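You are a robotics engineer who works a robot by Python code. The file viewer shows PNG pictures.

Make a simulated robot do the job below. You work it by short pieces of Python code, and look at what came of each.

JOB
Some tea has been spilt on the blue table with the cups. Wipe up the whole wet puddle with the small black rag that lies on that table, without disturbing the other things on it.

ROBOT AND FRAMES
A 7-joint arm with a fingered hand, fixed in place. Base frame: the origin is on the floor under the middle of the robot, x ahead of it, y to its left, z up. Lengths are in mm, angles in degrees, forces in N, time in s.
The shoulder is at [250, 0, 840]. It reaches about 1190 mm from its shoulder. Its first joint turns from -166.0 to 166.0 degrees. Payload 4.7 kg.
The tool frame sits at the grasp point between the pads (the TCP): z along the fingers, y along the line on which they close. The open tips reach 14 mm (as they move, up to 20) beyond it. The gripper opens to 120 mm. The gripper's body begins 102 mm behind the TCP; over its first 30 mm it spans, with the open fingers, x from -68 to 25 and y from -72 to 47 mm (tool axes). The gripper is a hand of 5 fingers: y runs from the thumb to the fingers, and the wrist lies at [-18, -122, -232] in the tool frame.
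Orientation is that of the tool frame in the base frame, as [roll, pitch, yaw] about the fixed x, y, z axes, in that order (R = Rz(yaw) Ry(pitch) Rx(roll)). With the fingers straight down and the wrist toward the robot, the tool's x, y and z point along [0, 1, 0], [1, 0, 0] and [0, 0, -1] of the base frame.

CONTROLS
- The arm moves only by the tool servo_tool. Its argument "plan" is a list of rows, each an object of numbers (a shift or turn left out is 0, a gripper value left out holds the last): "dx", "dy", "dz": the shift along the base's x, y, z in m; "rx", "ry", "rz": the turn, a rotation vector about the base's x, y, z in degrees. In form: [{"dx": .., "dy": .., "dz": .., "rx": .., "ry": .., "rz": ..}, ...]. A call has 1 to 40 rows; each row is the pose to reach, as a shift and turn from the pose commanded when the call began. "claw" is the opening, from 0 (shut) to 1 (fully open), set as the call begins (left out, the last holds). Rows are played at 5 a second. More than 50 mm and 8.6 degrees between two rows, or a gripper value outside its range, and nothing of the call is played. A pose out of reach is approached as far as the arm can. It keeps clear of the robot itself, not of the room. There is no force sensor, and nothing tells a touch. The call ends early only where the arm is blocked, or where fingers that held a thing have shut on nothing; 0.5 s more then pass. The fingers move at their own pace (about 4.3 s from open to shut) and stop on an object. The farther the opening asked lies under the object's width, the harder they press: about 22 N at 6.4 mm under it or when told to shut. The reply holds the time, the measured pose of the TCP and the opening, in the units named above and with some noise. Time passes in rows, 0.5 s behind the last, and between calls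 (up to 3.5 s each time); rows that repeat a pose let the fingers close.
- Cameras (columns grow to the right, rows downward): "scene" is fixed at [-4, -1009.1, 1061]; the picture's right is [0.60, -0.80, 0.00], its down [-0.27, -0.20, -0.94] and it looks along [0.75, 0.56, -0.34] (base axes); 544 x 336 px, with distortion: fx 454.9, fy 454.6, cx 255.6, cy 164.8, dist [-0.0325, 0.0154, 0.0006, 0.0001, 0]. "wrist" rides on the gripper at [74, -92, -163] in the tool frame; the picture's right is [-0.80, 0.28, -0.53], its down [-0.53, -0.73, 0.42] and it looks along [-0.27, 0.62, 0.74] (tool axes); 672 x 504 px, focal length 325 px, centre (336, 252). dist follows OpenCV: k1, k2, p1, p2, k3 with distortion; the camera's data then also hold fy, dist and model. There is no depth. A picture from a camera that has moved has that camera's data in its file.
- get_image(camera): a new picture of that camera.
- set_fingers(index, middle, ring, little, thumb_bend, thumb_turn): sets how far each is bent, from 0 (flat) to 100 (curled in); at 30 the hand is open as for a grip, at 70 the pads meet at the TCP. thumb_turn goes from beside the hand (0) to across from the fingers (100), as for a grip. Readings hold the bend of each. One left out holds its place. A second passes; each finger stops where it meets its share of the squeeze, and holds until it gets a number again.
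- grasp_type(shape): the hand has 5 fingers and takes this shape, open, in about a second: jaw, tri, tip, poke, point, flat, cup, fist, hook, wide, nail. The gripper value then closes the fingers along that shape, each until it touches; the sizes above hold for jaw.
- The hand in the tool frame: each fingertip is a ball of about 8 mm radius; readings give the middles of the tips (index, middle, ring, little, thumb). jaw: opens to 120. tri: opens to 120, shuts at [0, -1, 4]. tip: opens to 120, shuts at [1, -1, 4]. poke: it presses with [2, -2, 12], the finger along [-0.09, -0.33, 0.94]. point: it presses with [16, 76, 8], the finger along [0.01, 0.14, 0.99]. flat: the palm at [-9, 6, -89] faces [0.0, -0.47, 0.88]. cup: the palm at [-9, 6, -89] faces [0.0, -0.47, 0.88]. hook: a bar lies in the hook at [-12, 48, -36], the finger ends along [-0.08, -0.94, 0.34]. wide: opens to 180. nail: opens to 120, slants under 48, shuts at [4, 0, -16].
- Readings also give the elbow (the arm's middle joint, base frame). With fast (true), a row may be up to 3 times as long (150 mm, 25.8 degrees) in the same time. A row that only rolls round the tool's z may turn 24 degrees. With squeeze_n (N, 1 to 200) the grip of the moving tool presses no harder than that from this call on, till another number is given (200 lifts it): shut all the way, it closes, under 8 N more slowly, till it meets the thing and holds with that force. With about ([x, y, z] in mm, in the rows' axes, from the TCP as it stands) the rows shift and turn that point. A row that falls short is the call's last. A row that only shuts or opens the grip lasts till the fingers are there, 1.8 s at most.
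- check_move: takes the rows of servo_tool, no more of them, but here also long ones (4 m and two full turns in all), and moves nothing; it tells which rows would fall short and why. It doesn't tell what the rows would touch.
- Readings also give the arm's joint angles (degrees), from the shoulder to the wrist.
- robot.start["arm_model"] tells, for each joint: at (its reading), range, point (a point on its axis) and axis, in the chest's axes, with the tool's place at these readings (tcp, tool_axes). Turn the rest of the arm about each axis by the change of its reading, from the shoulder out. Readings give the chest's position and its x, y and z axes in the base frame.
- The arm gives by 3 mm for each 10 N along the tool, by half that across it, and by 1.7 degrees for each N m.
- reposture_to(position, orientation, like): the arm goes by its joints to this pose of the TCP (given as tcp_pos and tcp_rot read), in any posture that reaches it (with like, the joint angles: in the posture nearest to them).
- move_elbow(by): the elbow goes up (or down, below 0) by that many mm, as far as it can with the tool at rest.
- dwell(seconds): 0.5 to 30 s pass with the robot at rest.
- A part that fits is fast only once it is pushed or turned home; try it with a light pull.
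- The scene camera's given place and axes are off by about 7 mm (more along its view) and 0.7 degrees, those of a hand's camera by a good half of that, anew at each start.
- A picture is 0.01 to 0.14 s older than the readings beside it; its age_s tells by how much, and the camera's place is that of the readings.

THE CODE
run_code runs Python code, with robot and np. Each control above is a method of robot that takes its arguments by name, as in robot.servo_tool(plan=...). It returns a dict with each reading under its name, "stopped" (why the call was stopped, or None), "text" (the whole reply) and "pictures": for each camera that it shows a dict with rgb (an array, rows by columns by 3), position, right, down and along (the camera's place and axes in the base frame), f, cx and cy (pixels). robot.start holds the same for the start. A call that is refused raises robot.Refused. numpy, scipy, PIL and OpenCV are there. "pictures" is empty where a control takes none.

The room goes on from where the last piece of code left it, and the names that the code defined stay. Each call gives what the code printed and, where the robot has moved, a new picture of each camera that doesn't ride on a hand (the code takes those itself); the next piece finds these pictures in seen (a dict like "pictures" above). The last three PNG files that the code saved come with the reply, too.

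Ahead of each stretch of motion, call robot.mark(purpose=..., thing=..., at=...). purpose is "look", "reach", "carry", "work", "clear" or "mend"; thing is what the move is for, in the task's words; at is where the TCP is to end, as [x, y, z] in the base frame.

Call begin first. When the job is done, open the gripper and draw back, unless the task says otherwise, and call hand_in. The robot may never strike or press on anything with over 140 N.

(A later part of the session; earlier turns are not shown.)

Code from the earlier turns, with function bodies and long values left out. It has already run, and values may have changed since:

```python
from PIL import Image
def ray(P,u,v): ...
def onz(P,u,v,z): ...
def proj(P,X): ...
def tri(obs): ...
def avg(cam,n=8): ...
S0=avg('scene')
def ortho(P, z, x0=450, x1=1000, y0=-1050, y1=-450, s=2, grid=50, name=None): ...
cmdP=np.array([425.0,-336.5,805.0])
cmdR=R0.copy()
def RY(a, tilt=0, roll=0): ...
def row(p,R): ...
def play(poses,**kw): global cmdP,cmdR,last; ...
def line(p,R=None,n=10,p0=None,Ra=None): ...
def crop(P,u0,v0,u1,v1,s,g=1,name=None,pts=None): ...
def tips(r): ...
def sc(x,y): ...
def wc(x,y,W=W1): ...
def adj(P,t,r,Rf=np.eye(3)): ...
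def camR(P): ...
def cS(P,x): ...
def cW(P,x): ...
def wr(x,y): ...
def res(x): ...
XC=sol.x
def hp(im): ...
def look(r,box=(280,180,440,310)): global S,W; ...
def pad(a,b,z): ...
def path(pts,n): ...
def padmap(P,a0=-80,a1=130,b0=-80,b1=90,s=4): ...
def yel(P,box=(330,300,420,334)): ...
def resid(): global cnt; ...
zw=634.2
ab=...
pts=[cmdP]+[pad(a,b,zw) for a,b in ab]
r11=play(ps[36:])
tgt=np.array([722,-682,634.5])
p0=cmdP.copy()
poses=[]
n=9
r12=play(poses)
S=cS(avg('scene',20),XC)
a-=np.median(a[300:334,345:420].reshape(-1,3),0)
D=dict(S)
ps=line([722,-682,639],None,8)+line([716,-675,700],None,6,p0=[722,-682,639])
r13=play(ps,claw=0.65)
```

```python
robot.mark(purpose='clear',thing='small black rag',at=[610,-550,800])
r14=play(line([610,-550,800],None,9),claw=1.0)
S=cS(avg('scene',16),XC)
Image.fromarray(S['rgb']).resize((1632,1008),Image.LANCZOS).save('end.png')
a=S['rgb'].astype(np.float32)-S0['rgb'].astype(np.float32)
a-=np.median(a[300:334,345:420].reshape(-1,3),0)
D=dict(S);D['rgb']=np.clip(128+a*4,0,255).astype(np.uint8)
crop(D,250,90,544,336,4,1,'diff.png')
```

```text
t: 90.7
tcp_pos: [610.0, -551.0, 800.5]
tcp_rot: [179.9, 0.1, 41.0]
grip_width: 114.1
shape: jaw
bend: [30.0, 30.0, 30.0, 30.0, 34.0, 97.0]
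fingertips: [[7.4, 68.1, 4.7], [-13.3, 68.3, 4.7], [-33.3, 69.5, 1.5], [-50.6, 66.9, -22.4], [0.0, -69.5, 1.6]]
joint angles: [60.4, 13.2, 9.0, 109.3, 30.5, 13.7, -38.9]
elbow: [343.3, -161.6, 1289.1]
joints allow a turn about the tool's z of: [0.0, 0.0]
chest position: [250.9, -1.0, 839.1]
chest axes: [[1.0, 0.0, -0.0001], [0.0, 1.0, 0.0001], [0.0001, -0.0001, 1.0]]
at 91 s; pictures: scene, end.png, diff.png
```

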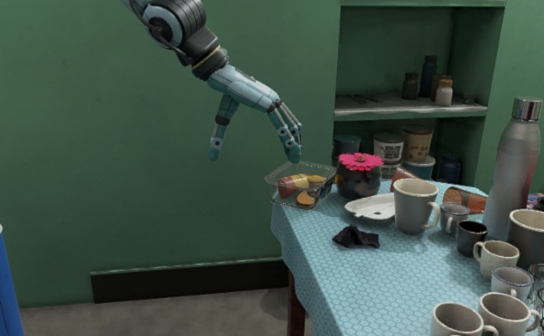

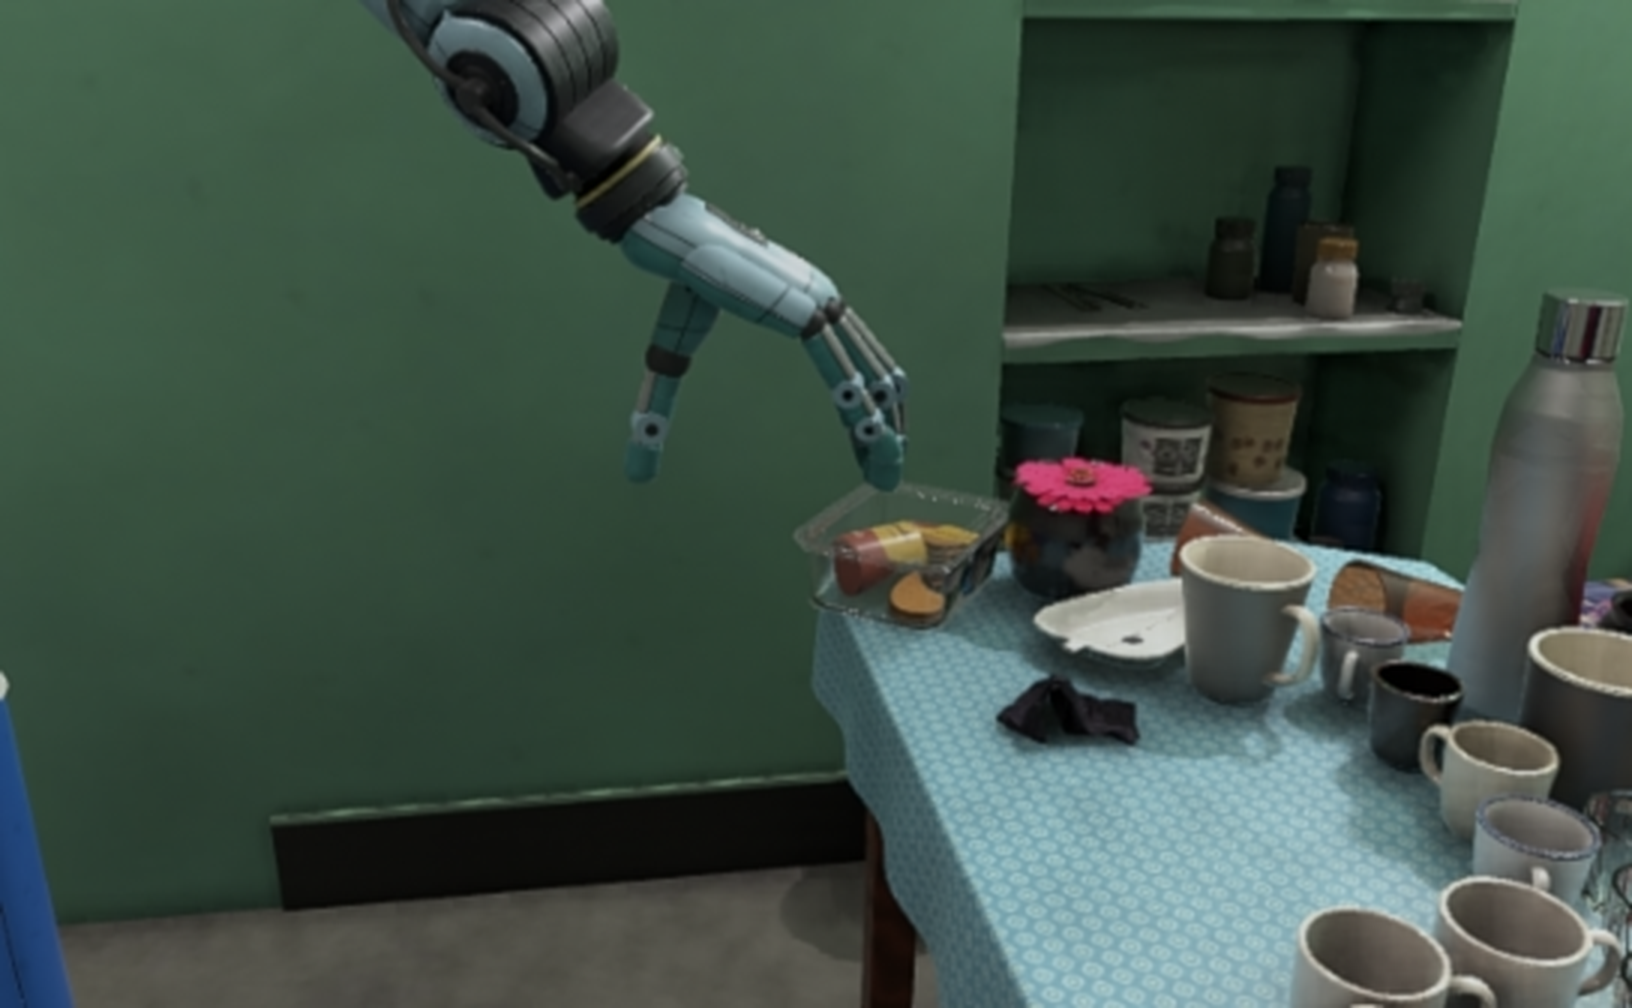

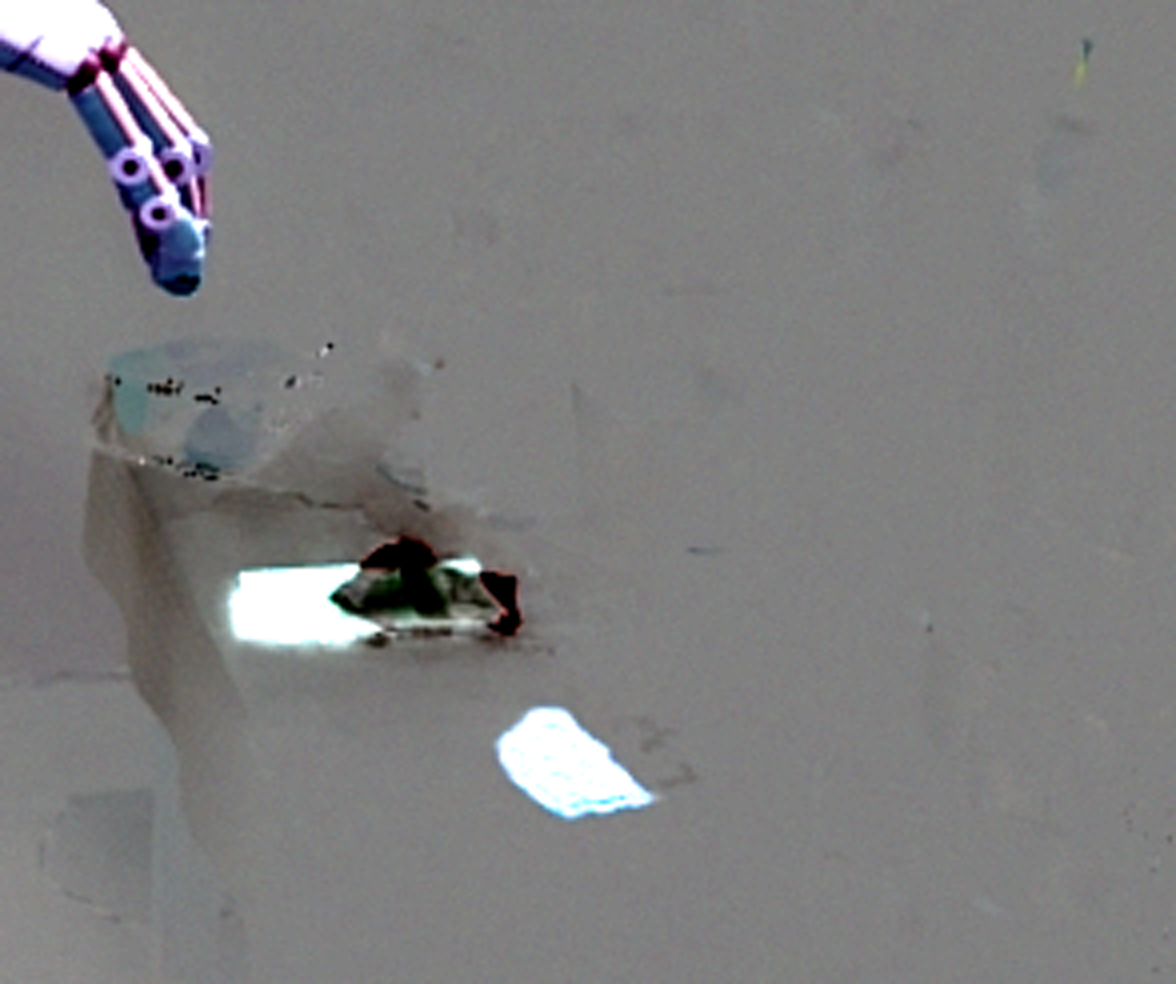

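Request:
hand_in()

```text
Handed in.
```

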